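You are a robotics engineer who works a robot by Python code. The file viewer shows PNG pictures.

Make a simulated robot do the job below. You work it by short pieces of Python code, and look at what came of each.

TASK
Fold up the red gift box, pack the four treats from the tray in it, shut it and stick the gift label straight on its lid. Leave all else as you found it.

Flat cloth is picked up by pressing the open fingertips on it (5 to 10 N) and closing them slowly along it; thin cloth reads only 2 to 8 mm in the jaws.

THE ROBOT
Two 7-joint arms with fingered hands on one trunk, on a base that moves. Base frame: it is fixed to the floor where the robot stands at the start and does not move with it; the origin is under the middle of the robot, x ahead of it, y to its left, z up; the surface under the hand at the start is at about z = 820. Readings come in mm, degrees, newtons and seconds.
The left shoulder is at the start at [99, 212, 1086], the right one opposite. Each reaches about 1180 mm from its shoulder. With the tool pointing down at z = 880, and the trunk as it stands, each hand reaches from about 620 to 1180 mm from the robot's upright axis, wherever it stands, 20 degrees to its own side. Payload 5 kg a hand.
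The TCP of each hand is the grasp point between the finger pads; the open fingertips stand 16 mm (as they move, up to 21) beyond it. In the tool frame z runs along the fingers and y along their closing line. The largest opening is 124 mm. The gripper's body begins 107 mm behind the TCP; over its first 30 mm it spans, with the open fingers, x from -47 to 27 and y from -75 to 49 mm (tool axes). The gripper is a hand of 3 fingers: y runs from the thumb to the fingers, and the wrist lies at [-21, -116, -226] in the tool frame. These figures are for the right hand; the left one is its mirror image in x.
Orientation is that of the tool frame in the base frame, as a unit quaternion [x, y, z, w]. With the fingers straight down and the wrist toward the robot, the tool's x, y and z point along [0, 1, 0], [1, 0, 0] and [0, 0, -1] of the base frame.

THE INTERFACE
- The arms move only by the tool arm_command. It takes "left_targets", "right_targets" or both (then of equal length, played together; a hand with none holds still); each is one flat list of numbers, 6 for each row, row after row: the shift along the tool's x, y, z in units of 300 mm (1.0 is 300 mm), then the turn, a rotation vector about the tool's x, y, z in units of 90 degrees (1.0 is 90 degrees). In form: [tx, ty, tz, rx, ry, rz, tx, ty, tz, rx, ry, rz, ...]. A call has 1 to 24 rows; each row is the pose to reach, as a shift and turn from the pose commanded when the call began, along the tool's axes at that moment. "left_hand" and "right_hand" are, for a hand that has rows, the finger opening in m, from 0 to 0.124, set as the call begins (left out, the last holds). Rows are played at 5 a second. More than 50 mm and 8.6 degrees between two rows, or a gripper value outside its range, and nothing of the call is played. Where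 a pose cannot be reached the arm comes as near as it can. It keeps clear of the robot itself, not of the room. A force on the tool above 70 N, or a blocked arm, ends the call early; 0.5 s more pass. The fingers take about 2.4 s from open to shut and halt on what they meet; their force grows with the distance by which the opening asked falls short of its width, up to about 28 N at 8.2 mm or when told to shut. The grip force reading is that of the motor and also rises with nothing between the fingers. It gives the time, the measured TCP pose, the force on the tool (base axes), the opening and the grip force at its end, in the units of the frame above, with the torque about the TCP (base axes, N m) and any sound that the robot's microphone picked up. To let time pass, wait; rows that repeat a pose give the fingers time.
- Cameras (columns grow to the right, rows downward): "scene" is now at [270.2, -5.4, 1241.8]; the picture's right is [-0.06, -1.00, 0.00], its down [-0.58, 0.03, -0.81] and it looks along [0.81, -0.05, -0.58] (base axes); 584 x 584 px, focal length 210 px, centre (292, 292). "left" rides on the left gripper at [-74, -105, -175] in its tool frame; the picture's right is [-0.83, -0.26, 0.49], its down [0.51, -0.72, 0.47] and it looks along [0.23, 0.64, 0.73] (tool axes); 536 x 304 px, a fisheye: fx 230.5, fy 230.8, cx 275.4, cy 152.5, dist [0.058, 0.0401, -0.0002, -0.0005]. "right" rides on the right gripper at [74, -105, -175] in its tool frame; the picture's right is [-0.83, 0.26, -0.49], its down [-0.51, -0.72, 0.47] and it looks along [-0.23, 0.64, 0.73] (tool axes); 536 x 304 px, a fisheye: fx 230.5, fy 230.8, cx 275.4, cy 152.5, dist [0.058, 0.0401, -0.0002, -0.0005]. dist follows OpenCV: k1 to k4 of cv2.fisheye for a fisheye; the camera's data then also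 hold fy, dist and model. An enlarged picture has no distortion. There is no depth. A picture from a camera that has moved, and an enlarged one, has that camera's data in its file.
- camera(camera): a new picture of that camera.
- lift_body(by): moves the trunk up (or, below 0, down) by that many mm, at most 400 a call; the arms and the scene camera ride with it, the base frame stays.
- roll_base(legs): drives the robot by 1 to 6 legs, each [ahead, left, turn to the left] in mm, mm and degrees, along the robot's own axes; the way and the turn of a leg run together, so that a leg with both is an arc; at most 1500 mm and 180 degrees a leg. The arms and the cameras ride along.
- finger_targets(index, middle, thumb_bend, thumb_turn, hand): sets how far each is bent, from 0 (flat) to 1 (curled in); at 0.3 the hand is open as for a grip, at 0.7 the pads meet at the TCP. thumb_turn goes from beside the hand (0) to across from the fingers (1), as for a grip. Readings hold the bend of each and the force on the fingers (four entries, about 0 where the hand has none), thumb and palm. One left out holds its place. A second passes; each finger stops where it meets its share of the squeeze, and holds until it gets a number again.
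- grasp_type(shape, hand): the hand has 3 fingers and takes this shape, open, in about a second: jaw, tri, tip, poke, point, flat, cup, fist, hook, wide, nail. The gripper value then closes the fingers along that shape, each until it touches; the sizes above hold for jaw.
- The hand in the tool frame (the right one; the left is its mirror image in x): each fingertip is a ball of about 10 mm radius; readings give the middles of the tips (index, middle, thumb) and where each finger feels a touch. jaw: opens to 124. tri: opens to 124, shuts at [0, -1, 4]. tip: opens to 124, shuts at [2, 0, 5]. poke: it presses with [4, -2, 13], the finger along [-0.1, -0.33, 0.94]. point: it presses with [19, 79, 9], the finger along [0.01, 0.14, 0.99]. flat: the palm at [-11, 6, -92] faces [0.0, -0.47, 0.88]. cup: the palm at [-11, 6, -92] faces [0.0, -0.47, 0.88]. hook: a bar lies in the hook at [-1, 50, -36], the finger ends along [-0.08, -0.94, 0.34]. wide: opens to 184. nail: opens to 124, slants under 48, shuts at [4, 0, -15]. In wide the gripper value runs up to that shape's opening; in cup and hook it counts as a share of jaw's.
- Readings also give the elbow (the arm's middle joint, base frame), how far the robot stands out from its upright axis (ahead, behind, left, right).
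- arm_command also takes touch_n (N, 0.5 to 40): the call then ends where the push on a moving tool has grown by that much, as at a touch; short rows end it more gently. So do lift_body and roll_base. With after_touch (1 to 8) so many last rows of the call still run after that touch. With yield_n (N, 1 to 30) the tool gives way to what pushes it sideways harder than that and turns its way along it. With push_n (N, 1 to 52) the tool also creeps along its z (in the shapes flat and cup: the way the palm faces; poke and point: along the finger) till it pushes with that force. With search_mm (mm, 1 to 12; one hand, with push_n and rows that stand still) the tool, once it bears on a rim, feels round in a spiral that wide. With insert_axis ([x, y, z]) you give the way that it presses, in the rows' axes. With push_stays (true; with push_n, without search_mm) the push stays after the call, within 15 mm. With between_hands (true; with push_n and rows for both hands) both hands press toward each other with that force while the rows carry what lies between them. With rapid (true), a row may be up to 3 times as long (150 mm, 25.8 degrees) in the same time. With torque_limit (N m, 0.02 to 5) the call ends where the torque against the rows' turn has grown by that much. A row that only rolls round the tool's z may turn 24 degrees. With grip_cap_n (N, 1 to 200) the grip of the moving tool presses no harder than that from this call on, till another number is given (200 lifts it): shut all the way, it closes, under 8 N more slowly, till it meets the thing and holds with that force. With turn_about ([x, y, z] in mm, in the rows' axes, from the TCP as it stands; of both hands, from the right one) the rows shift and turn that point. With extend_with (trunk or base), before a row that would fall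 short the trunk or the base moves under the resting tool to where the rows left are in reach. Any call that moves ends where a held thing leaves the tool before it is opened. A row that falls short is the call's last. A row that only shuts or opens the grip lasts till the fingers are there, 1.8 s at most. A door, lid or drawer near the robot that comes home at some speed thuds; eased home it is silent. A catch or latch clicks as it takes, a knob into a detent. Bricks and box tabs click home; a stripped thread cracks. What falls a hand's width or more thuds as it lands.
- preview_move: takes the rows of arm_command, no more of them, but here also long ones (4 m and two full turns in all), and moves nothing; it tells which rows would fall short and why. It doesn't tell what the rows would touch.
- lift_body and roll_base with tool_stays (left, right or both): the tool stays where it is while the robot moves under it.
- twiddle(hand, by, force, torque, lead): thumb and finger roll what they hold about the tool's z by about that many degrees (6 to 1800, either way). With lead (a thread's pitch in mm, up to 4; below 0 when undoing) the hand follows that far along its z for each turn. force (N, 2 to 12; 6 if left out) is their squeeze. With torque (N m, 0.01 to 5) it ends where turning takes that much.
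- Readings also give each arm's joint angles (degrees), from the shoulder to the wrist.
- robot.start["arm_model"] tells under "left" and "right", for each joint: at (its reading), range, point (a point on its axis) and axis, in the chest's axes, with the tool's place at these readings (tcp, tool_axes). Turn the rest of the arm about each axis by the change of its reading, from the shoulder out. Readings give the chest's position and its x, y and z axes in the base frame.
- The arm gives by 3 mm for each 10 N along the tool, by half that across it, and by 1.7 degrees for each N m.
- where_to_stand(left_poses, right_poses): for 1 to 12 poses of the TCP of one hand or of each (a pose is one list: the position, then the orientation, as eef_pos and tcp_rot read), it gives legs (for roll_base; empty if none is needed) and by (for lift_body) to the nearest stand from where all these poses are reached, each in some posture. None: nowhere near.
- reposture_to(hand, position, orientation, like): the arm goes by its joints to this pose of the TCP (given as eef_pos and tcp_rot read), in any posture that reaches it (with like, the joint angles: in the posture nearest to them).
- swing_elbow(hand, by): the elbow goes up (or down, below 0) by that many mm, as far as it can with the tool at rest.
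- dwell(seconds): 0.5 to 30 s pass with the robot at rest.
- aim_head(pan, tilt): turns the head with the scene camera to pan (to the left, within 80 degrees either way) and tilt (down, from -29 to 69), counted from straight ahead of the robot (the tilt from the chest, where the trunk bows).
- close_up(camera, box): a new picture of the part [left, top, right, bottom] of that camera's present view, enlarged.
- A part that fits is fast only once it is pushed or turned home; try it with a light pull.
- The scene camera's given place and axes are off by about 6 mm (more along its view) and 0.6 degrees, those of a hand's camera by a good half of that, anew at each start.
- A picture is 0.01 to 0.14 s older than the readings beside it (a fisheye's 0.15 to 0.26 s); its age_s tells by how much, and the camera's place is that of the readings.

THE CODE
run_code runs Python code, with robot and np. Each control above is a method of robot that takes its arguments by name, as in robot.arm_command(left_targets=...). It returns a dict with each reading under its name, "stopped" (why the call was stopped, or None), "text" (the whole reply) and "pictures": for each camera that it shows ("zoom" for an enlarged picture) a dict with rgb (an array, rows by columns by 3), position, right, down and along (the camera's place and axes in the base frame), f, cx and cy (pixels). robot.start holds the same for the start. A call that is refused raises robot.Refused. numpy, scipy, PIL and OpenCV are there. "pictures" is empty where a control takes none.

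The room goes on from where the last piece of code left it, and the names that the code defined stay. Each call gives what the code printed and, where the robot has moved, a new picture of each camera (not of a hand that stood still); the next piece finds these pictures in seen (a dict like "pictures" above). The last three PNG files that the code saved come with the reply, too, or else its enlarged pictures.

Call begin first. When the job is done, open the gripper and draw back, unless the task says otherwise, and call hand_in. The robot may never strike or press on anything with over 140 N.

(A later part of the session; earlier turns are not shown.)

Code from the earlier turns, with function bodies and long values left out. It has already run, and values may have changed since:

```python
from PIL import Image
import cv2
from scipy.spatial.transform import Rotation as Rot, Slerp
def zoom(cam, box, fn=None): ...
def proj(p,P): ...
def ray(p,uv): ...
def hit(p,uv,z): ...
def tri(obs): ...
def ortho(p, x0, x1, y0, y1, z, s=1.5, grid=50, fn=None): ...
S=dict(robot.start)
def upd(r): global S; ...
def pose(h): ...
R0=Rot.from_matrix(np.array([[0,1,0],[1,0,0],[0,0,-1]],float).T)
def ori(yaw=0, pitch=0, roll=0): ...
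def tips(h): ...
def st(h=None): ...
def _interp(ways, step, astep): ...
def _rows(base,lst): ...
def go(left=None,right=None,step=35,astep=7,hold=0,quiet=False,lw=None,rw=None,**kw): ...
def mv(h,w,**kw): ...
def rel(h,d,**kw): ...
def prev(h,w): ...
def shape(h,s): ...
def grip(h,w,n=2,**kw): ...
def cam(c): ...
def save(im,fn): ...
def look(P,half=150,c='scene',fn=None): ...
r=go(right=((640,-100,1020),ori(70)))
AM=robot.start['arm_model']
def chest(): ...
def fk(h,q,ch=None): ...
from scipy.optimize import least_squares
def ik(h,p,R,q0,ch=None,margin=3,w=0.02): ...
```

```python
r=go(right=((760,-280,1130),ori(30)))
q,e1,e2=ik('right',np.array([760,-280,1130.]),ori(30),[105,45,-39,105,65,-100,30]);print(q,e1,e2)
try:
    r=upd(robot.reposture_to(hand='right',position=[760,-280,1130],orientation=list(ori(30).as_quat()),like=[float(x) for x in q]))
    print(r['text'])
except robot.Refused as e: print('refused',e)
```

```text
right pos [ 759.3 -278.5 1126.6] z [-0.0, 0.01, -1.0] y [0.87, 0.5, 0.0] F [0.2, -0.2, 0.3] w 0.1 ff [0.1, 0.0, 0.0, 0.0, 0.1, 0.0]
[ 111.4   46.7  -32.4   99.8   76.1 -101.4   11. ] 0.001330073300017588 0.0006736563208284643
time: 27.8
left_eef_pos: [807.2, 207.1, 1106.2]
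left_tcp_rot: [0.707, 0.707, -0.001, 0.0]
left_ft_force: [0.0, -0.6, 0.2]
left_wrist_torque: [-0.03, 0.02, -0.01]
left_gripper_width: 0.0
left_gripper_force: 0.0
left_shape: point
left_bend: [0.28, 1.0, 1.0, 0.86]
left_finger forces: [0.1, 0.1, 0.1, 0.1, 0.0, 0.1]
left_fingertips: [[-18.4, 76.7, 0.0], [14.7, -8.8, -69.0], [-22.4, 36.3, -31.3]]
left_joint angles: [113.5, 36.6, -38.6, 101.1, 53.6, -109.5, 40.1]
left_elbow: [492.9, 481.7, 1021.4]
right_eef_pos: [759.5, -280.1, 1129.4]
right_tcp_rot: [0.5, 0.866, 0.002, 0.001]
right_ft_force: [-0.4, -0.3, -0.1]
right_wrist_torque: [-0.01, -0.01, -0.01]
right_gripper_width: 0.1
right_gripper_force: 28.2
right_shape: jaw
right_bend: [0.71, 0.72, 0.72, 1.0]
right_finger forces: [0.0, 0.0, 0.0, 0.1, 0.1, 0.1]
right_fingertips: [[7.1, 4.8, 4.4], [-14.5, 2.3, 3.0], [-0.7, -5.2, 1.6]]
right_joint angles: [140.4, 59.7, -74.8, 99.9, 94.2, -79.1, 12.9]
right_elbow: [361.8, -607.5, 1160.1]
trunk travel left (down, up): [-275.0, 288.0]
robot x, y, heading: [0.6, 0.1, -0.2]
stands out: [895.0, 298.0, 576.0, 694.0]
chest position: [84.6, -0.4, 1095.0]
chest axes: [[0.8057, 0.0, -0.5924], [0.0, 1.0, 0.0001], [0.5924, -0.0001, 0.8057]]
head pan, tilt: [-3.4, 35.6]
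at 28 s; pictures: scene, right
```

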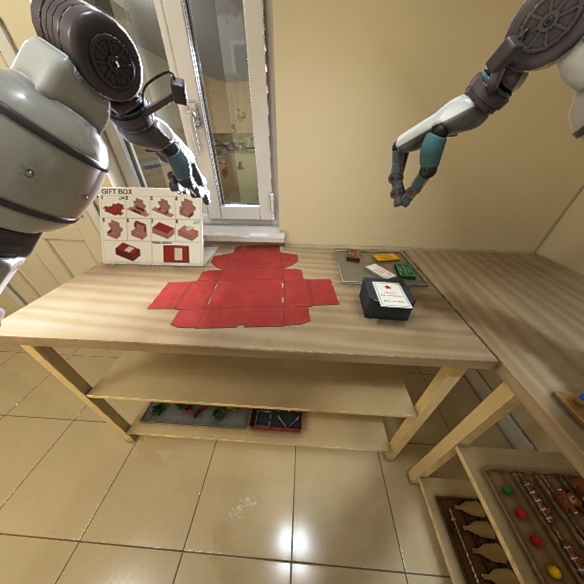

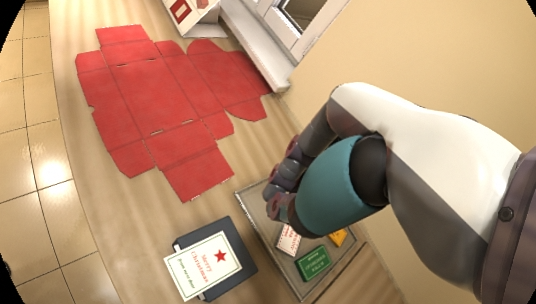

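```python
r=upd(robot.roll_base(legs=[[-70,100,0]]));print(r['stopped'],S['robot x, y, heading'])
r=upd(robot.aim_head(pan=0,tilt=35))
st()
shape('right','poke');shape('left','poke')
r=go(right=[((700,-150,950),ori(35)),((680,-150,860),ori(35))])
print(S['right_joint angles'],S['right_elbow'],S['right_fingertips'])
r=rel('right',(0,0,-35),step=2,touch_n=1.5)
print(tips('right'),S['right_fingertips'],S['right_elbow'],S['chest position'])
look(tips('right')[0],80,fn='a.png');
```

```text
None [-65.9, 99.3, -0.3]
left pos [ 736.9  305.2 1104.5] z [-0.0, -0.0, -1.0] y [1.0, -0.0, -0.0] F [-0.2, -1.0, 0.5] w 0.0 ff [0.1, 0.0, 0.0, 0.0, 0.1, 0.0]
right pos [ 691.  -182.2 1128.7] z [-0.0, -0.0, -1.0] y [0.87, 0.5, -0.0] F [-0.2, -0.2, 0.3] w 0.1 ff [0.1, 0.1, 0.0, 0.0, 0.1, 0.0]
right pos [ 680.5 -151.   862.1] z [-0.0, -0.0, -1.0] y [0.82, 0.57, -0.0] F [0.2, -1.1, 1.3] w 0.1 ff [0.1, 0.0, 0.0, 0.0, 0.1, 0.1]
[120.1, 64.2, -82.3, 110.9, 80.2, -57.0, 13.5] [264.4, -530.1, 1065.0] [[4.2, 1.5, 4.3], [-12.5, -3.5, -56.8], [8.3, -3.5, -50.4]]
STOPPED stopped in row 15 (right hand): the force on the tool changed by as much as was asked; the commanded pose now lies on the row's line, as far along as the tool got
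right pos [ 679.7 -150.5  834.9] z [-0.0, -0.0, -1.0] y [0.82, 0.57, -0.0] F [0.3, 0.5, -0.2] w 0.1 ff [0.2, 0.1, 0.0, 0.0, 0.0, 0.1]
[[ 678.3 -145.9  830.7]
 [ 684.2 -162.7  891.7]
 [ 672.2 -145.7  885.3]] [[4.6, 1.5, 4.2], [-12.5, -3.5, -56.8], [8.3, -3.5, -50.4]] [268.1, -528.1, 1053.8] [14.4, 99.8, 1097.4]
at 40 s; pictures: scene, right, left, a.png
```

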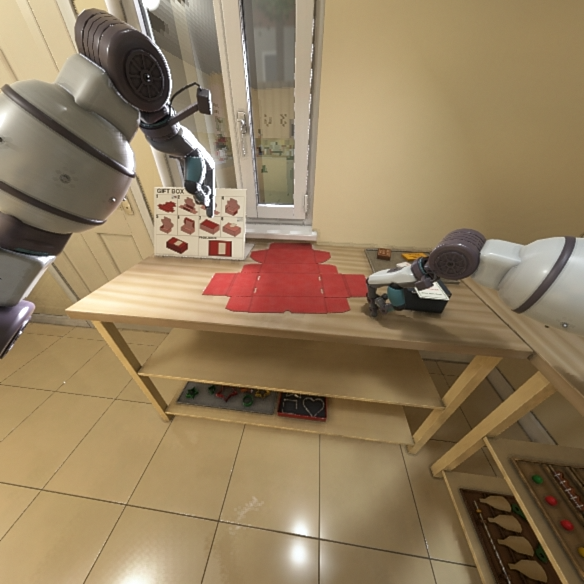

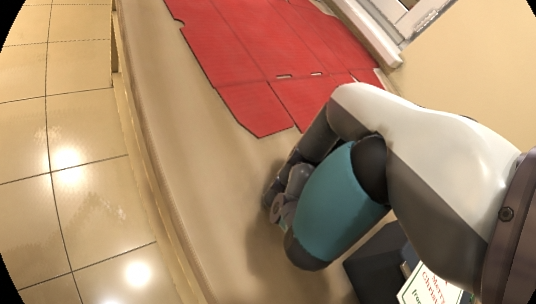

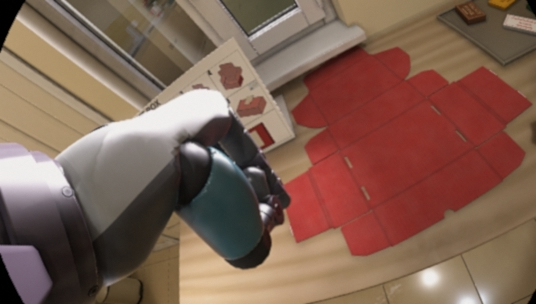

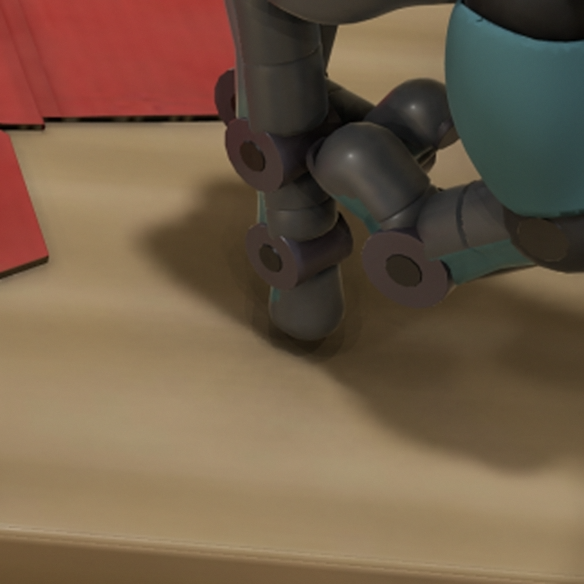

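```python
TZ=820.5
cal=[]
pt=look(tips('right')[0],80);tipobs=[(pt,(306,306),tips('right')[0].copy())]
rel('right',(0,0,120),quiet=True)
def grab(c):
    p=cam(c);uv=proj(p,[[860,108,822]])[0]
    z=zoom(c,[0,0,330,187] if False else ([20,0,380,204] if c=='right' else [170,0,530,204]))
    z2=zoom(c,[20,100,380,304] if c=='right' else [170,100,530,304])
    cal.append((c,[z,z2]));return z
ims=[]
for P,R in [((760,-60,1000),ori(20,-10)),((900,-40,960),ori(70,-10)),((720,40,940),ori(-10,0))]:
    go(right=(P,R),hold=2,quiet=True);robot.dwell(seconds=0.5);z=grab('right');ims.append(cv2.resize(z['rgb'],(536,304)))
go(right=((720,-170,1020),ori(35)),quiet=True)
for P,R in [((760,280,1000),ori(-20,-10)),((880,250,960),ori(-70,-10)),((720,180,940),ori(10,0))]:
    go(left=(P,R),hold=2,quiet=True);robot.dwell(seconds=0.5);z=grab('left');ims.append(cv2.resize(z['rgb'],(536,304)))
go(left=((700,400,1020),ori(-35)),quiet=True)
cal.append(('scene',[look([900,108,822],340)]))
save(np.vstack([np.hstack([ims[i],ims[i+3]]) for i in range(3)]),'a.png')
print(z['rgb'].shape,z.keys())
```

```text
(536, 536, 3) dict_keys(['position', 'right', 'down', 'along', 'f', 'cx', 'cy', 'age_s', 'rgb'])
at 63 s; pictures: scene, right, left, a.png
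```

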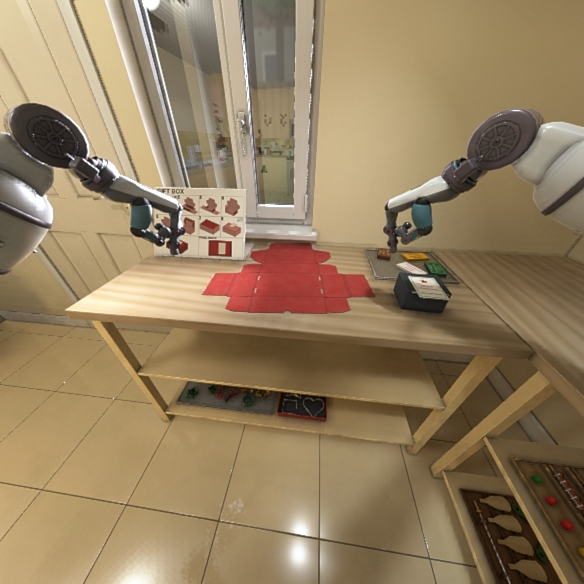

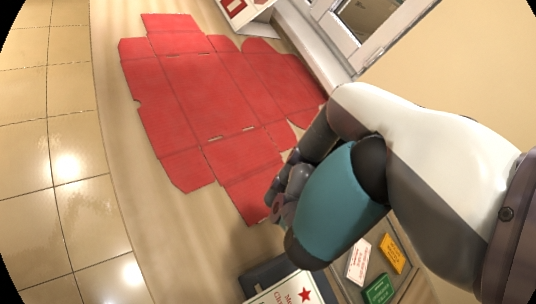

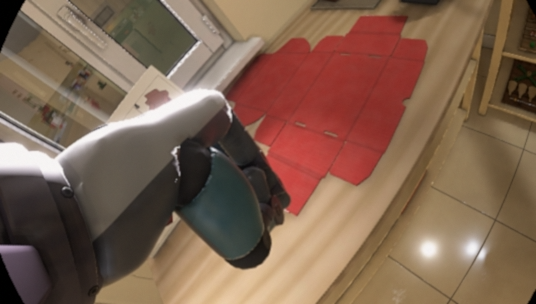

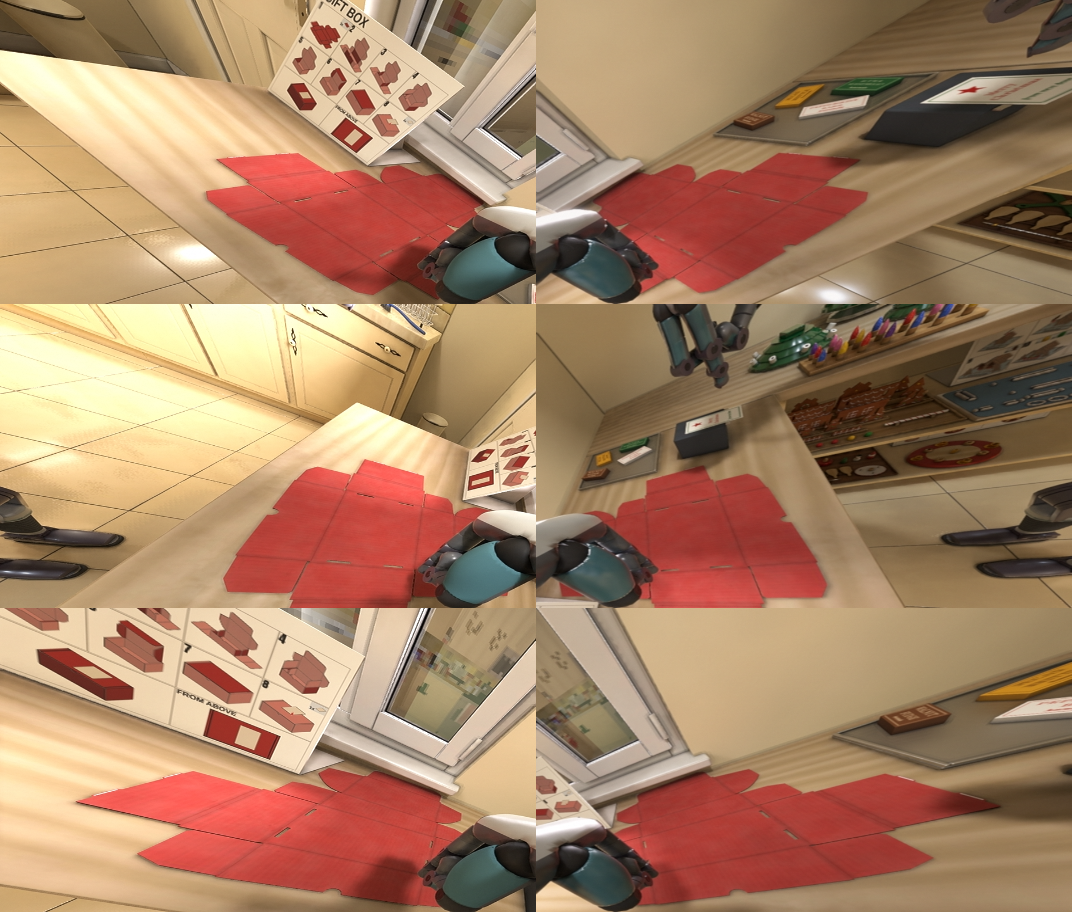

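```python
def rays(p,uv):
    uv=np.asarray(uv,float);x=(uv[:,0]-p['cx'])/p['f'];y=(uv[:,1]-p['cy'])/p['f']
    return x[:,None]*p['right']+y[:,None]*p['down']+p['along']
def corr(p,c6):
    M=np.stack([p['right'],p['down'],p['along']],1)
    M2=M@Rot.from_rotvec(np.radians(c6[3:])).as_matrix()
    q=dict(p);q['position']=p['position']+M@c6[:3];q['right'],q['down'],q['along']=M2.T;return q
def edgepts(p):
    im=p['rgb'].astype(np.float32);up=3
    red=cv2.resize((im[...,0]-im[...,1])/(im[...,0]+im[...,1]+40),None,fx=up,fy=up,interpolation=cv2.INTER_CUBIC)
    m=(red>0.24).astype(np.uint8)
    cs,_=cv2.findContours(m,cv2.RETR_LIST,cv2.CHAIN_APPROX_NONE)
    cs=[c[:,0,:] for c in cs if len(c)>300]
    if not cs: return np.zeros((0,2))
    q=(np.vstack(cs)[::6]+0.5)/up-0.5;H,W=im.shape[:2]
    return q[(q[:,0]>3)&(q[:,0]<W-4)&(q[:,1]>3)&(q[:,1]<H-4)]
names=['cx','cy','th','uf','ve','us','ui','vi','ub','vd','vt','vs']
x0=np.array([855,108,-1,162,196,80,76,294,160,188,109,206.])
def segs(x):
    uf,ve,us,ui,vi,ub,vd,vt,vs=x[3:]
    L=[]
    for s in (1,-1):
        L+=[((-uf,s*20),(-uf,s*112)),((-145,s*ve),(-90,s*ve)),((90,s*ve),(140,s*ve)),((-ui,s*215),(-ui,s*288)),((ui,s*215),(ui,s*288)),((-18,s*vi),(18,s*vi)),((-72,s*vi),(-64,s*vi)),((64,s*vi),(72,s*vi)),((242,s*vd),(280,s*vd)),((325,s*vt),(370,s*vt))]
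    return np.array(L,float)
def loc(P,x):
    c,s=np.cos(np.radians(x[2])),np.sin(np.radians(x[2]));d=P[:,:2]-x[:2]
    return np.stack([d[:,0]*c+d[:,1]*s,-d[:,0]*s+d[:,1]*c],1)
data=[(c,p,edgepts(p)) for c,ps in cal for p in ps]
CI={'scene':0,'left':1,'right':2}
def bp(c,p,uv,C):
    q=corr(p,C[CI[c]]);d=rays(q,uv);return q['position']+d*((TZ+1.5-q['position'][2])/d[:,2])[:,None]
def assoc(x,C,tol):
    sg=segs(x);out=[]
    for c,p,uv in data:
        if len(uv)==0: continue
        Q=loc(bp(c,p,uv,C),x);a=sg[:,0];d=sg[:,1]-a;L=np.linalg.norm(d,axis=1);d=d/L[:,None]
        t=((Q[:,None]-a)*d).sum(-1);n=(Q[:,None]-a)[...,0]*d[:,1]-(Q[:,None]-a)[...,1]*d[:,0]
        dist=np.where((t>0)&(t<L),abs(n),1e3);j=dist.argmin(1);ok=dist.min(1)<tol
        if ok.sum(): out.append((c,p,uv[ok],j[ok]))
    return out
def resid(v,A):
    x=v[:12];C=v[12:].reshape(3,6);sg=segs(x);o=[]
    for c,p,uv,j in A:
        Q=loc(bp(c,p,uv,C),x);a=sg[j,0];d=sg[j,1]-a;d/=np.linalg.norm(d,axis=1)[:,None]
        o.append(((Q-a)[:,0]*d[:,1]-(Q-a)[:,1]*d[:,0])*0.3)
    for p,uv,X in tipobs:
        q=corr(p,C[0]);o.append(np.cross(X-q['position'],ray(q,uv))*0.8)
    o.append((C/np.array([[6,6,8,.6,.6,.6],[3,3,4,.35,.35,.35],[3,3,4,.35,.35,.35]])).ravel());o.append((x-x0)*0.01)
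    return np.concatenate(o)
v=np.r_[x0,np.zeros(18)]
for tol in (12,7,4,3):
    A=assoc(v[:12],v[12:].reshape(3,6),tol)
    s=least_squares(resid,v,args=(A,),loss='soft_l1',f_scale=0.5);v=s.x
    print(tol,len(s.fun),np.std(s.fun)/0.3)
print(dict(zip(names,np.round(v[:12],1))));CC=v[12:].reshape(3,6);print(np.round(CC,2).tolist())
def C_(p,c): return corr(p,CC[CI[c]])
ortho(C_(cal[-1][1][0],'scene'),660,1280,-210,430,TZ+2,1.5,fn='a.png');
ortho(C_(cal[1][1][1],'right'),660,1080,-210,250,TZ+2,2.2,fn='b.png');
```

```text
12 2301 1.3989508803498176
7 2372 0.9594735084379974
4 2340 0.771802484175521
3 2326 0.7212483875607152
{'cx': np.float64(854.2), 'cy': np.float64(108.8), 'th': np.float64(-0.6), 'uf': np.float64(159.6), 've': np.float64(192.5), 'us': np.float64(80.0), 'ui': np.float64(73.9), 'vi': np.float64(290.9), 'ub': np.float64(160.0), 'vd': np.float64(182.8), 'vt': np.float64(104.9), 'vs': np.float64(206.0)}
[[1.68, -3.45, 13.94, -0.31, -0.14, -0.38], [1.64, -2.78, 2.83, -0.1, -0.46, 0.09], [-2.72, -0.27, 12.59, -0.26, -0.0, 0.07]]
at 63 s; pictures: a.png, b.png
```

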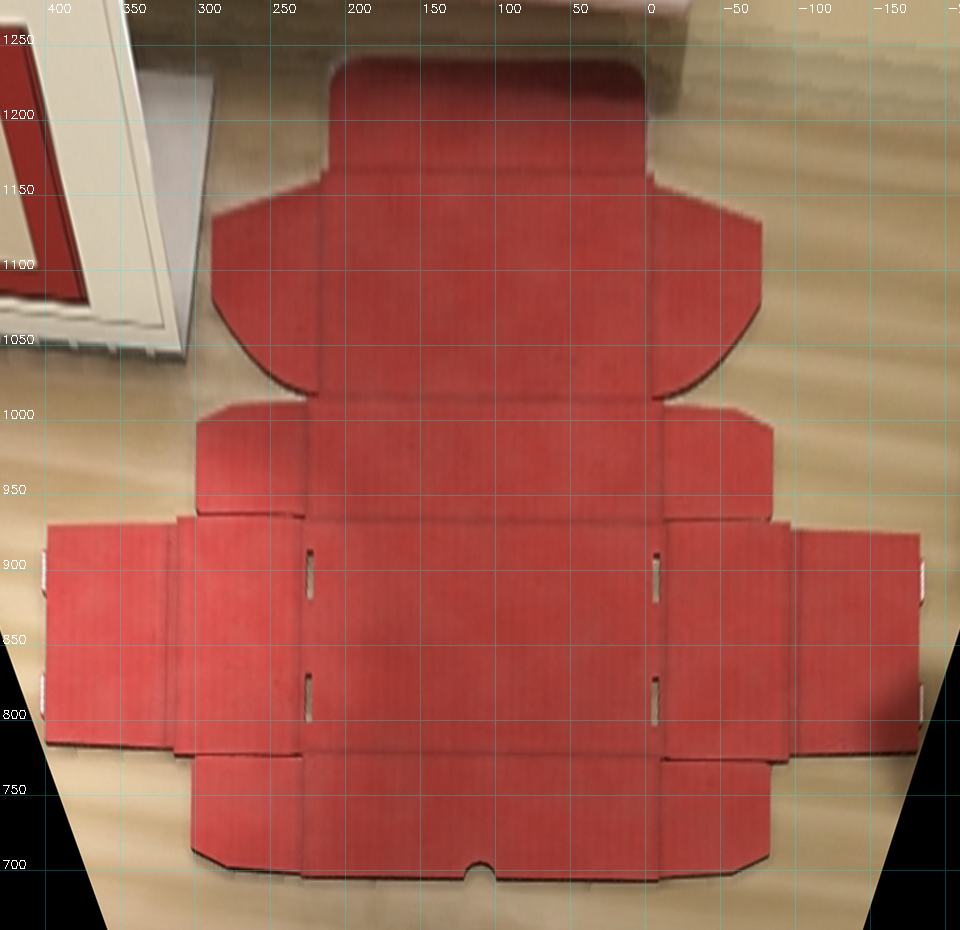

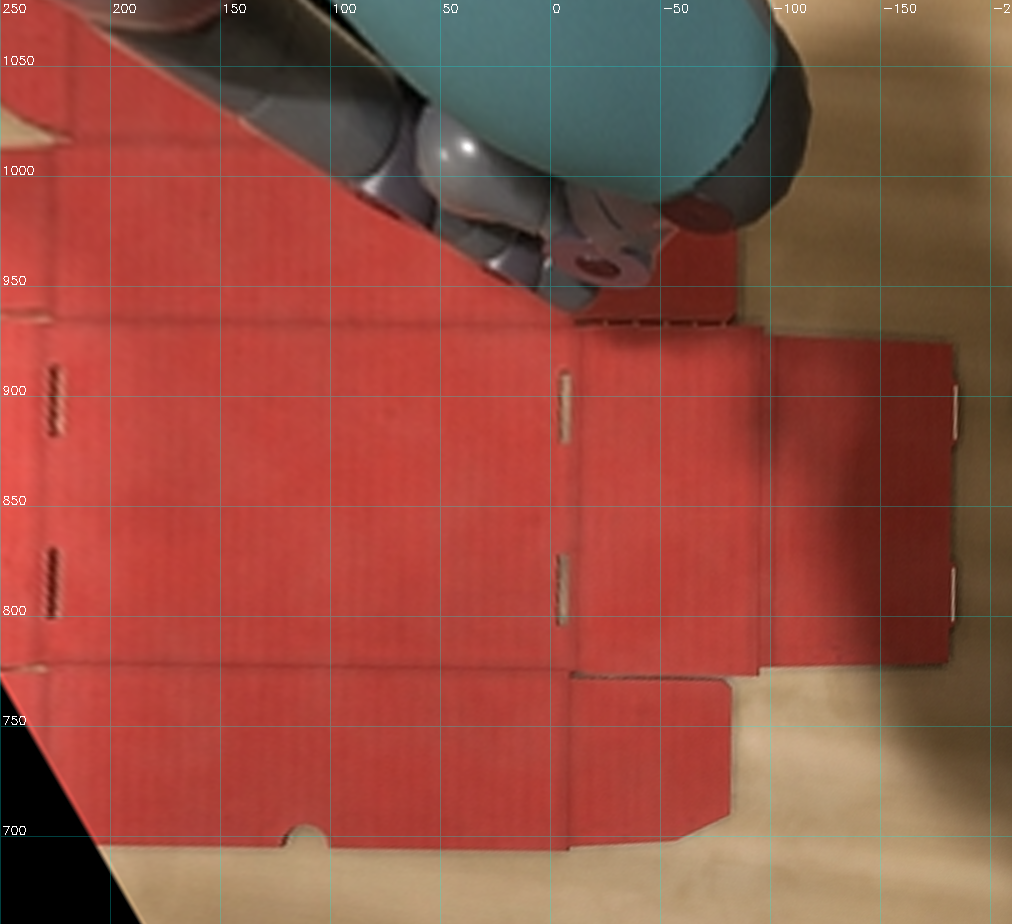

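```python
BX=np.array([854.2,108.8,-0.6])
_zoom0=zoom
def zoom(c,box,fn=None): return C_(_zoom0(c,box,fn),c)
def cam(c): return C_(robot.camera(camera=c)['pictures'][c],c)
Rv=Rot.from_euler('y',22,degrees=True)*ori(90)
go(right=((620,60,1090),Rv))
print(S['right_joint angles'],S['right_elbow'])
def toolview(h,fn=None,y0=-110,y1=110,z0=-130,z1=30,s=4,xp=4):
    P,R=pose(h);c=P+R.apply([xp,(y0+y1)/2,(z0+z1)/2]);p=look(c,max(y1-y0,z1-z0)/2*1.15)
    H=int((z1-z0)*s);W=int((y1-y0)*s);vv,uu=np.mgrid[0:H,0:W]
    Q=np.stack([np.full(vv.shape,xp,float),y1-uu/s,z0+vv/s],-1).reshape(-1,3)
    q=proj(p,P+R.apply(Q)).reshape(H,W,2).astype(np.float32)
    im=cv2.remap(p['rgb'],q[...,0],q[...,1],cv2.INTER_CUBIC);ov=im.copy()
    g=10 if s>5 else 20
    for y in range(int(np.ceil(y0/g)*g),y1,g):
        u=int((y1-y)*s);cv2.line(ov,(u,0),(u,H),(0,255,255),1)
        for i_ in (im,ov): cv2.putText(i_,str(y),(u+2,12),0,0.4,(255,255,255),1)
    for z in range(int(np.ceil(z0/g)*g),z1,g):
        v=int((z-z0)*s);cv2.line(ov,(0,v),(W,v),(0,255,255),1)
        for i_ in (im,ov): cv2.putText(i_,str(z),(2,v-2),0,0.4,(255,255,255),1)
    im=cv2.addWeighted(im,0.8,ov,0.2,0)
    for t in S[h+'_fingertips']: cv2.circle(im,(int((y1-t[1])*s),int((t[2]-z0)*s)),2,(255,0,0),-1)
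    if fn: save(im,fn)
    return im
shape('right','nail')
ims=[]
for w in (47,25,8):
    grip('right',w,n=6);print(w,S['right_fingertips'],S['right_bend'])
    ims.append(toolview('right',None,-75,60,-45,5,7))
save(np.vstack(ims),'a.png')
```

```text
right pos [ 624.    63.5 1086.7] z [-0.38, -0.0, -0.93] y [0.0, 1.0, -0.0] F [-0.4, 0.2, -0.1] w 0.1 ff [0.0, 0.0, 0.0, 0.1, 0.0, 0.0]
  OFF right 6.3 0.3
[130.3, 33.4, -70.9, 84.0, 128.9, -90.7, -23.4] [448.3, -346.8, 1124.4]
47 [[3.2, 33.2, -14.3], [-12.5, -3.5, -56.8], [3.2, -33.2, -17.5]] [0.65, 0.93, 0.44, 1.0]
25 [[4.8, 22.9, -14.3], [-12.5, -3.5, -56.8], [4.2, -22.7, -17.5]] [0.72, 0.93, 0.5, 1.0]
8 [[6.3, 14.3, -15.1], [-12.5, -3.5, -56.8], [2.7, -15.3, -15.7]] [0.74, 0.93, 0.5, 1.0]
at 74 s; pictures: scene, right, a.png
```

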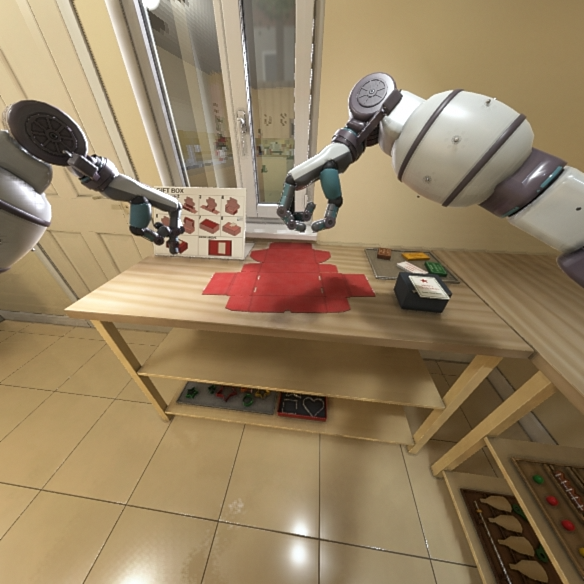

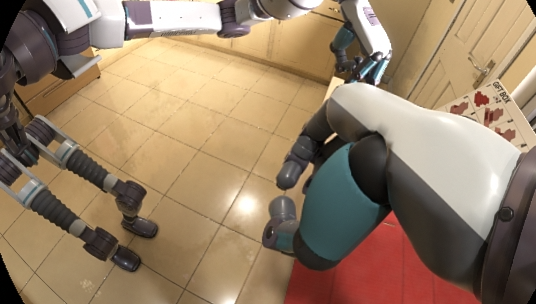

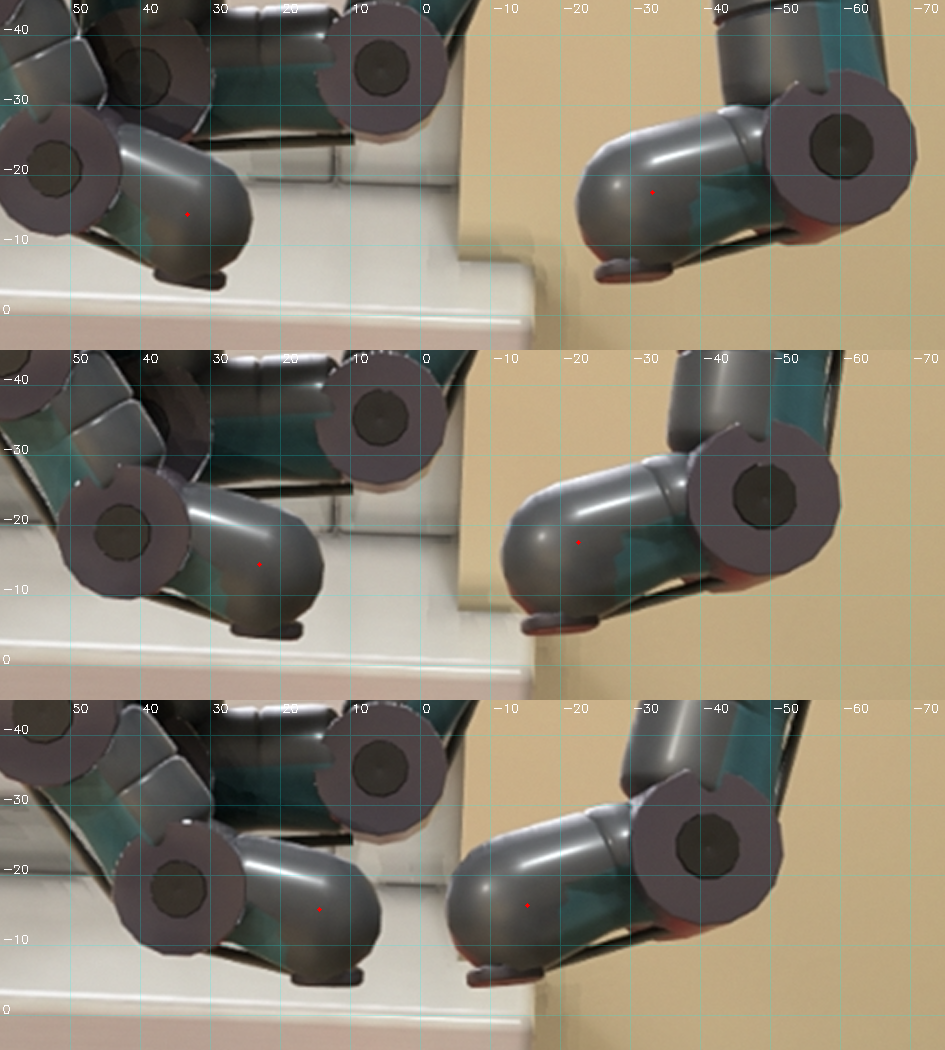

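```python
def tipoff(h,i=0): return np.array(S[h+'_fingertips'][i],float)
def at(h,P,R,i=0): return (np.array(P,float)-R.apply(tipoff(h,i)),R)
def B(u,v,z=0):
    c,s=np.cos(np.radians(BX[2])),np.sin(np.radians(BX[2]))
    return np.array([BX[0]+u*c-v*s,BX[1]+u*s+v*c,TZ+z])
go(right=((800,60,1000),ori(45)),quiet=True)
shape('right','poke');grip('right',0,n=2)
print(S['right_fingertips'])
R=ori(45)
go(right=at('right',B(0,0,30),R))
r=rel('right',(0,0,-25),step=2,touch_n=2);print(tips('right')[0])
P=pose('right')[0]
r=go(right=(P,R),hold=4,push_n=4)
print(tips('right')[0])
P=pose('right')[0]
r=go(right=(P+[-110,0,0],R),step=6,push_n=4)
print(tips('right')[0])
p=look(B(-60,0),350);ortho(p,540,1200,-260,460,TZ+2,1.3,fn='a.png');
```

```text
[[3.4, 1.8, 3.1], [-12.6, -4.1, -56.7], [8.6, -4.4, -49.1]]
right pos [854.  102.3 854.5] z [-0.0, -0.01, -1.0] y [0.71, 0.7, -0.01] F [-0.3, -0.5, 0.2] w 0.0 ff [0.0, 0.1, 0.0, 0.1, 0.0, 0.0]
STOPPED stopped in row 11 (right hand): the force on the tool changed by as much as was asked; the commanded pose now lies on the row's line, as far along as the tool got
right pos [856.1 102.3 837.6] z [-0.0, -0.01, -1.0] y [0.71, 0.7, -0.01] F [0.5, 1.3, 0.6] w 0.0 ff [0.0, 0.0, 0.1, 0.0, 0.0, 0.1]
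[853.5 105.3 833.8]
right pos [856.  102.6 837.2] z [0.0, 0.01, -1.0] y [0.7, 0.71, 0.0] F [1.3, 0.1, 3.7] w 0.0 ff [3.5, 0.1, 0.0, 0.1, 0.1, 0.0]
[853.4 105.6 833.4]
right pos [745.7 103.7 837.6] z [0.0, -0.0, -1.0] y [0.71, 0.71, -0.0] F [2.0, 0.4, 3.2] w 0.0 ff [3.0, 0.1, 0.0, 0.1, 0.1, 0.0]
[745.5 109.4 833.4]
at 88 s; pictures: scene, right, a.png
```

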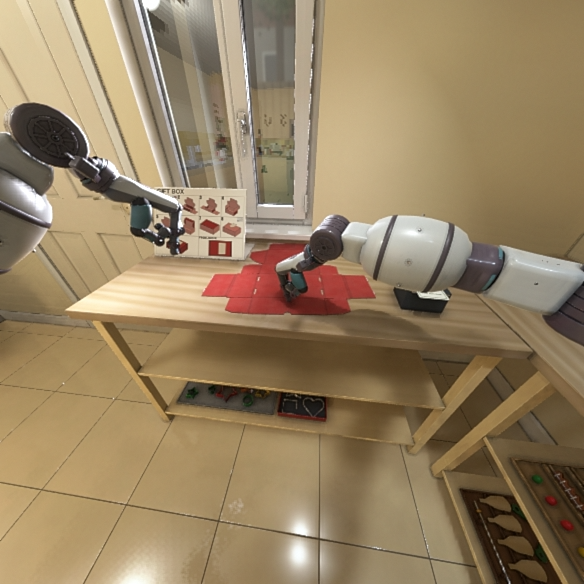

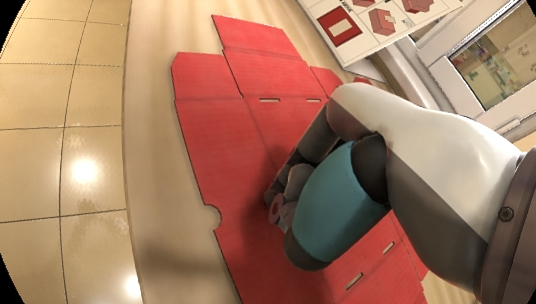

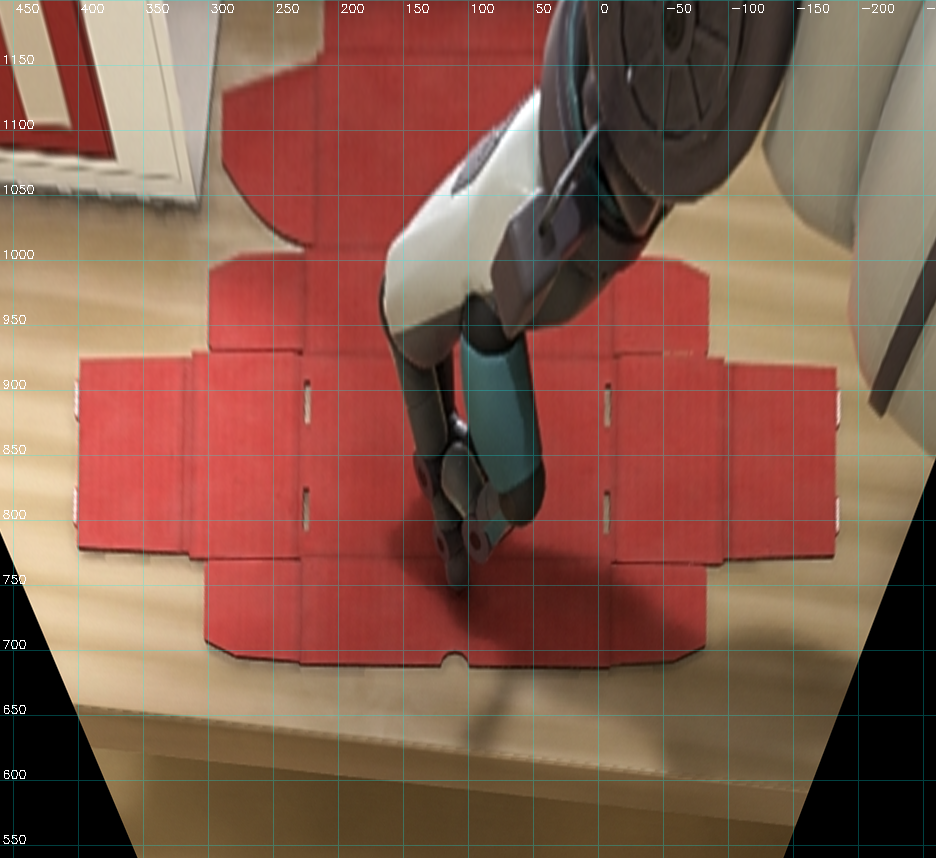

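```python
rel('right',(0,0,50),quiet=True)
shape('right','jaw');print(S['right_fingertips'])
R=ori(60)
go(right=(B(-6,0,35),R),quiet=True)
r=rel('right',(0,0,-25),step=2,touch_n=2);print(tips('right'))
P=pose('right')[0]
r=go(right=(P,R),hold=4,push_n=7)
print(tips('right'))
P=pose('right')[0]
r=go(right=(P+[-40,0,0],R),step=5,push_n=7)
print(tips('right'))
p=look(B(-60,0),350);ortho(p,540,1200,-260,460,TZ+2,1.3,fn='a.png');
```

```text
[[6.7, 69.2, 4.0], [-15.2, 68.6, 5.0], [0.2, -67.7, 3.5]]
STOPPED stopped in row 12 (right hand): the force on the tool changed by as much as was asked; the commanded pose now lies on the row's line, as far along as the tool got
right pos [848.  108.8 837.7] z [0.01, 0.0, -1.0] y [0.5, 0.86, 0.01] F [0.2, 0.2, 0.4] w 121.2 ff [0.1, 0.5, 0.0, 0.1, 0.1, 0.0]
[[875.  173.2 834.1]
 [896.7 162.4 833.2]
 [810.9  45.6 835.4]]
right pos [848.6 108.9 838.4] z [0.01, 0.01, -1.0] y [0.5, 0.86, 0.02] F [-1.7, -1.5, 5.4] w 120.5 ff [0.0, 5.5, 0.0, 0.1, 0.0, 0.1]
[[875.6 173.3 835.6]
 [899.3 162.7 834.1]
 [812.4  46.4 834.7]]
right pos [808.1 109.9 839. ] z [0.01, 0.0, -1.0] y [0.5, 0.87, 0.01] F [3.0, 0.9, 7.6] w 118.2 ff [0.1, 8.2, 0.0, 0.1, 0.0, 0.0]
[[834.7 174.4 835.4]
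 [858.5 163.9 834. ]
 [772.3  47.1 836.1]]
at 98 s; pictures: scene, right, a.png
```

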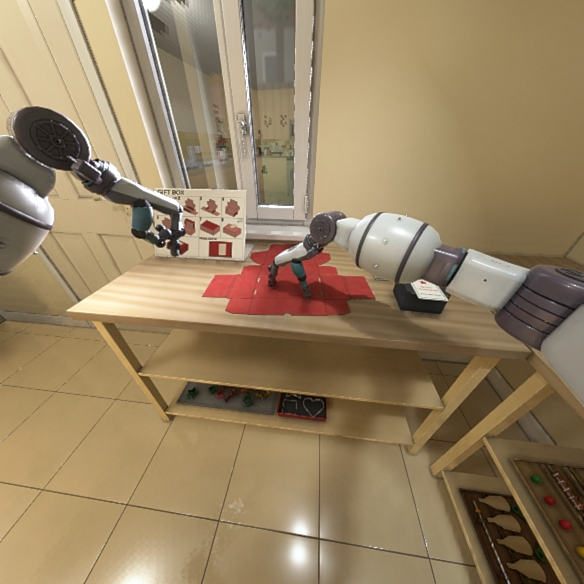

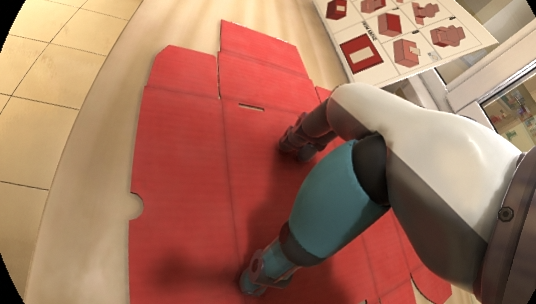

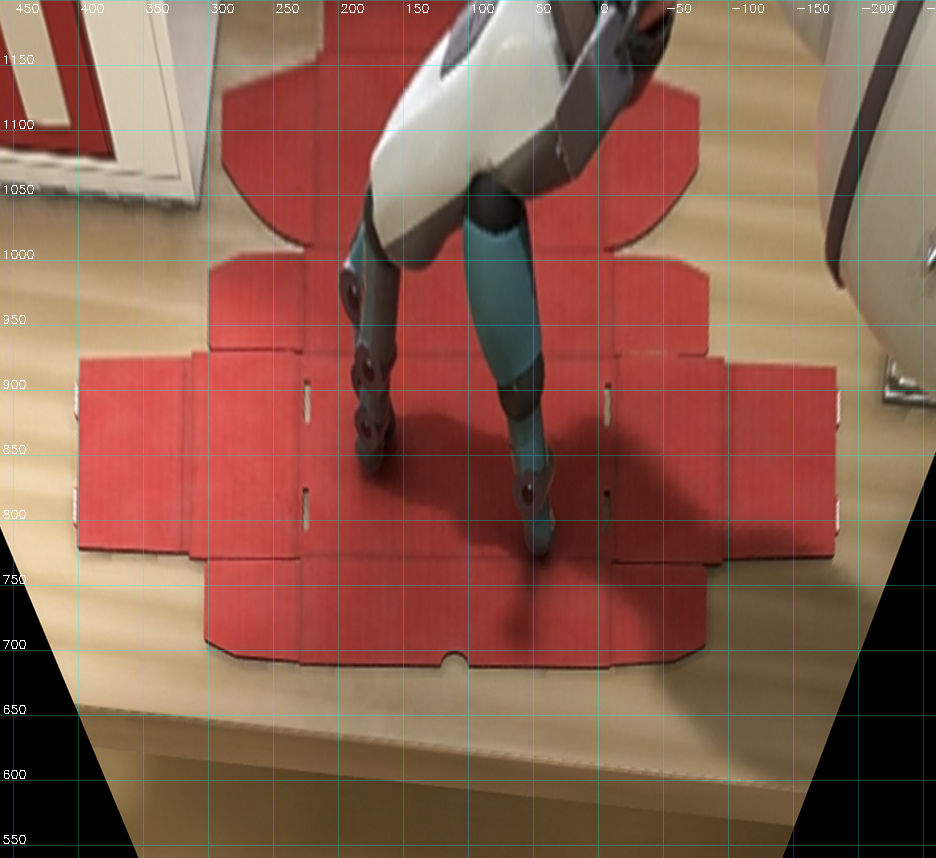

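```python
rel('right',(0,0,60),quiet=True)
shape('right','flat');grip('right',124,n=3);print(S['right_fingertips'],S['right_bend'])
go(right=((700,20,1000),ori(80)))
toolview('right','a.png',-120,170,-190,30,3);
```

```text
OFF right 5.1 1.4
[[15.8, 115.1, -25.0], [-16.1, 130.4, -24.1], [50.6, 69.2, -58.8]] [0.01, 0.0, 0.32, 0.0]
right pos [ 699.5   19.6 1001.9] z [0.0, 0.01, -1.0] y [0.18, 0.98, 0.01] F [0.3, -0.3, 1.1] w 0.0 ff [0.1, 0.0, 0.1, 0.1, 0.1, 0.0]
at 103 s; pictures: scene, right, a.png
```

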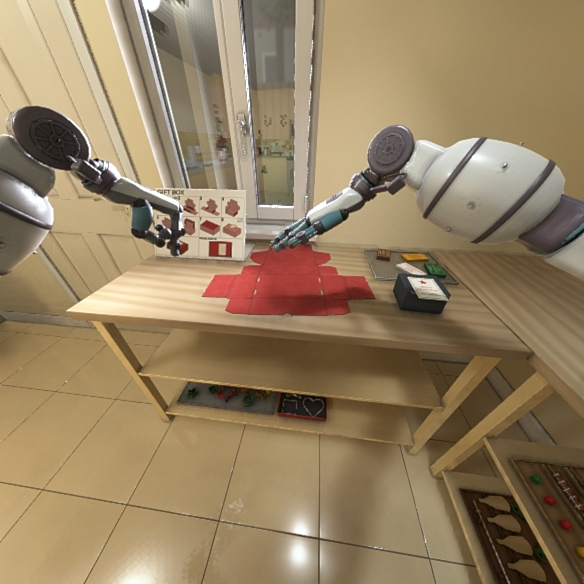

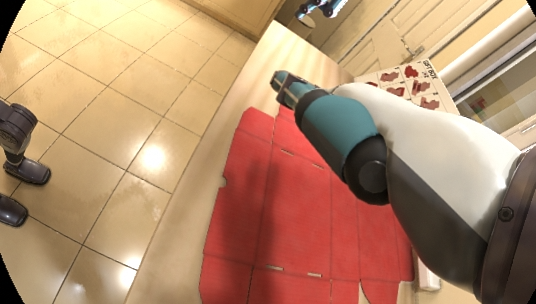

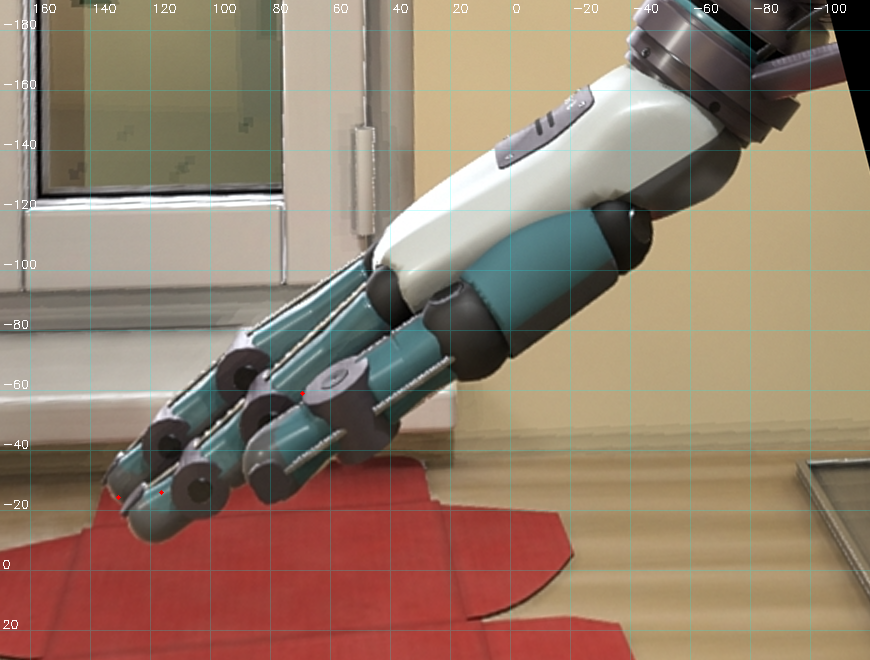

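```python
R=ori(45)
P,R=at('right',B(0,0,30),R)
go(right=[(P+[0,0,60],R),(P,R)],quiet=True)
r=rel('right',(0,0,-25),step=2,touch_n=2);print(tips('right'))
r=go(right=(pose('right')[0],R),hold=4,push_n=5)
print(tips('right'))
P=pose('right')[0]
r=go(right=(P+[-40,0,0],R),step=5,push_n=5)
print(tips('right'))
p=look(B(-60,0),350);ortho(p,540,1200,-260,460,TZ+2,1.3,fn='a.png');
```

```text
STOPPED stopped in row 10 (right hand): the force on the tool changed by as much as was asked; the commanded pose now lies on the row's line, as far along as the tool got
right pos [784.   15.6 806.8] z [0.0, 0.0, -1.0] y [0.71, 0.71, 0.0] F [0.6, 0.7, 1.4] w 0.0 ff [0.0, 1.1, 0.0, 0.1, 0.0, 0.0]
[[855.5 109.1 835.1]
 [887.5  97.4 831. ]
 [797.2 100.3 865.6]]
right pos [782.1  15.9 804.5] z [0.01, 0.0, -1.0] y [0.71, 0.71, 0.01] F [0.1, 0.2, 3.5] w 0.0 ff [0.0, 4.1, 0.1, 0.1, 0.0, 0.0]
[[854.5 111.  833.4]
 [886.2  98.9 830.4]
 [795.  100.5 863.6]]
right pos [744.9  15.5 806.3] z [-0.0, 0.0, -1.0] y [0.71, 0.71, -0.0] F [-0.2, -2.0, 3.8] w 0.0 ff [0.0, 3.7, 0.0, 0.1, 0.1, 0.0]
[[817.5 110.7 834.5]
 [847.7  97.  829.3]
 [758.2 100.2 865.1]]
at 111 s; pictures: scene, right, a.png
```

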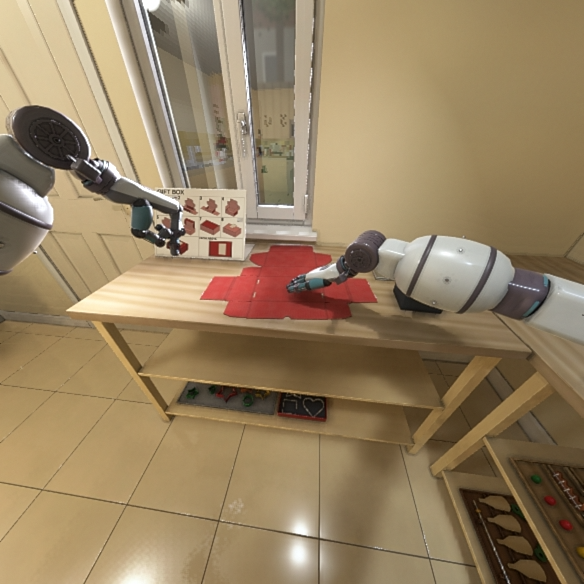

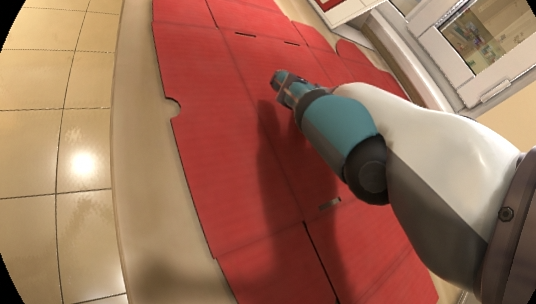

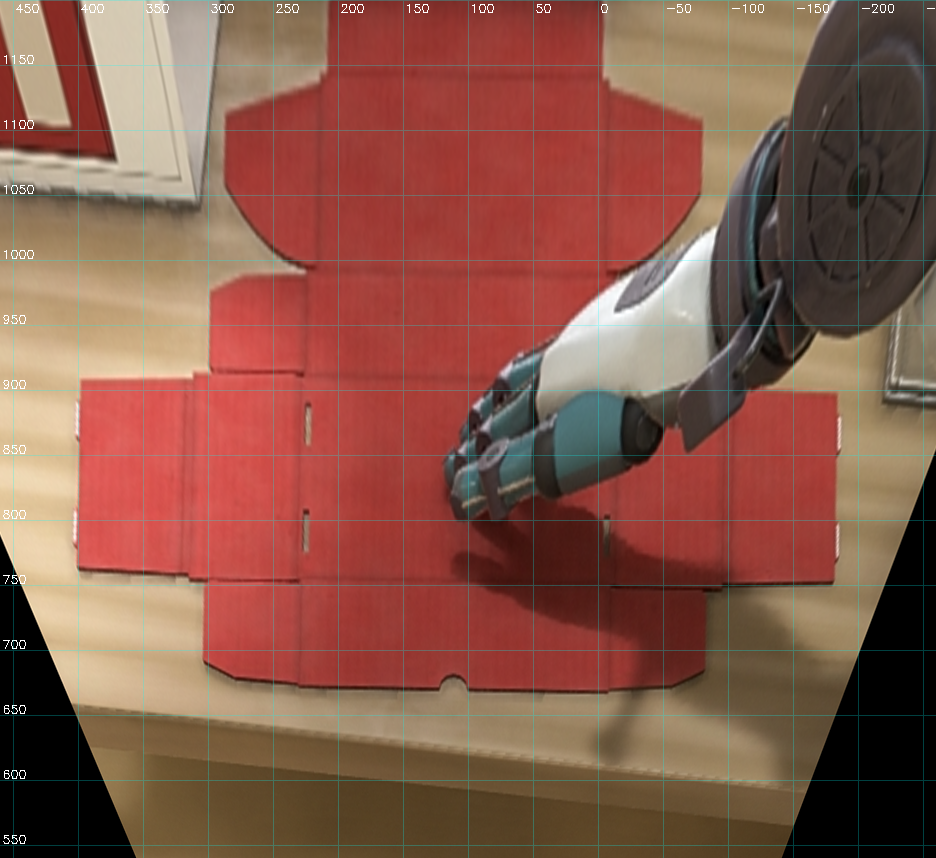

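```python
r=go(right=(pose('right')[0],R),hold=5,push_n=9)
P=pose('right')[0]
r=go(right=(P+[-45,0,0],R),step=4,push_n=9)
print(tips('right'))
p=look(B(-60,0),350);ortho(p,540,1200,-260,460,TZ+2,1.3,fn='a.png');
```

```text
right pos [741.8  14.  802.2] z [0.01, 0.01, -1.0] y [0.71, 0.71, 0.01] F [2.8, 0.2, 6.2] w 0.0 ff [1.2, 5.4, 0.1, 0.0, 0.0, 0.0]
right pos [698.2  13.2 804.9] z [0.01, 0.0, -1.0] y [0.71, 0.7, 0.01] F [3.0, 0.2, 7.6] w 0.0 ff [0.1, 6.7, 0.0, 0.0, 0.1, 0.1]
[[770.7 108.4 836.3]
 [801.2  94.1 829.1]
 [711.   97.6 864.2]]
at 115 s; pictures: scene, right, a.png
```

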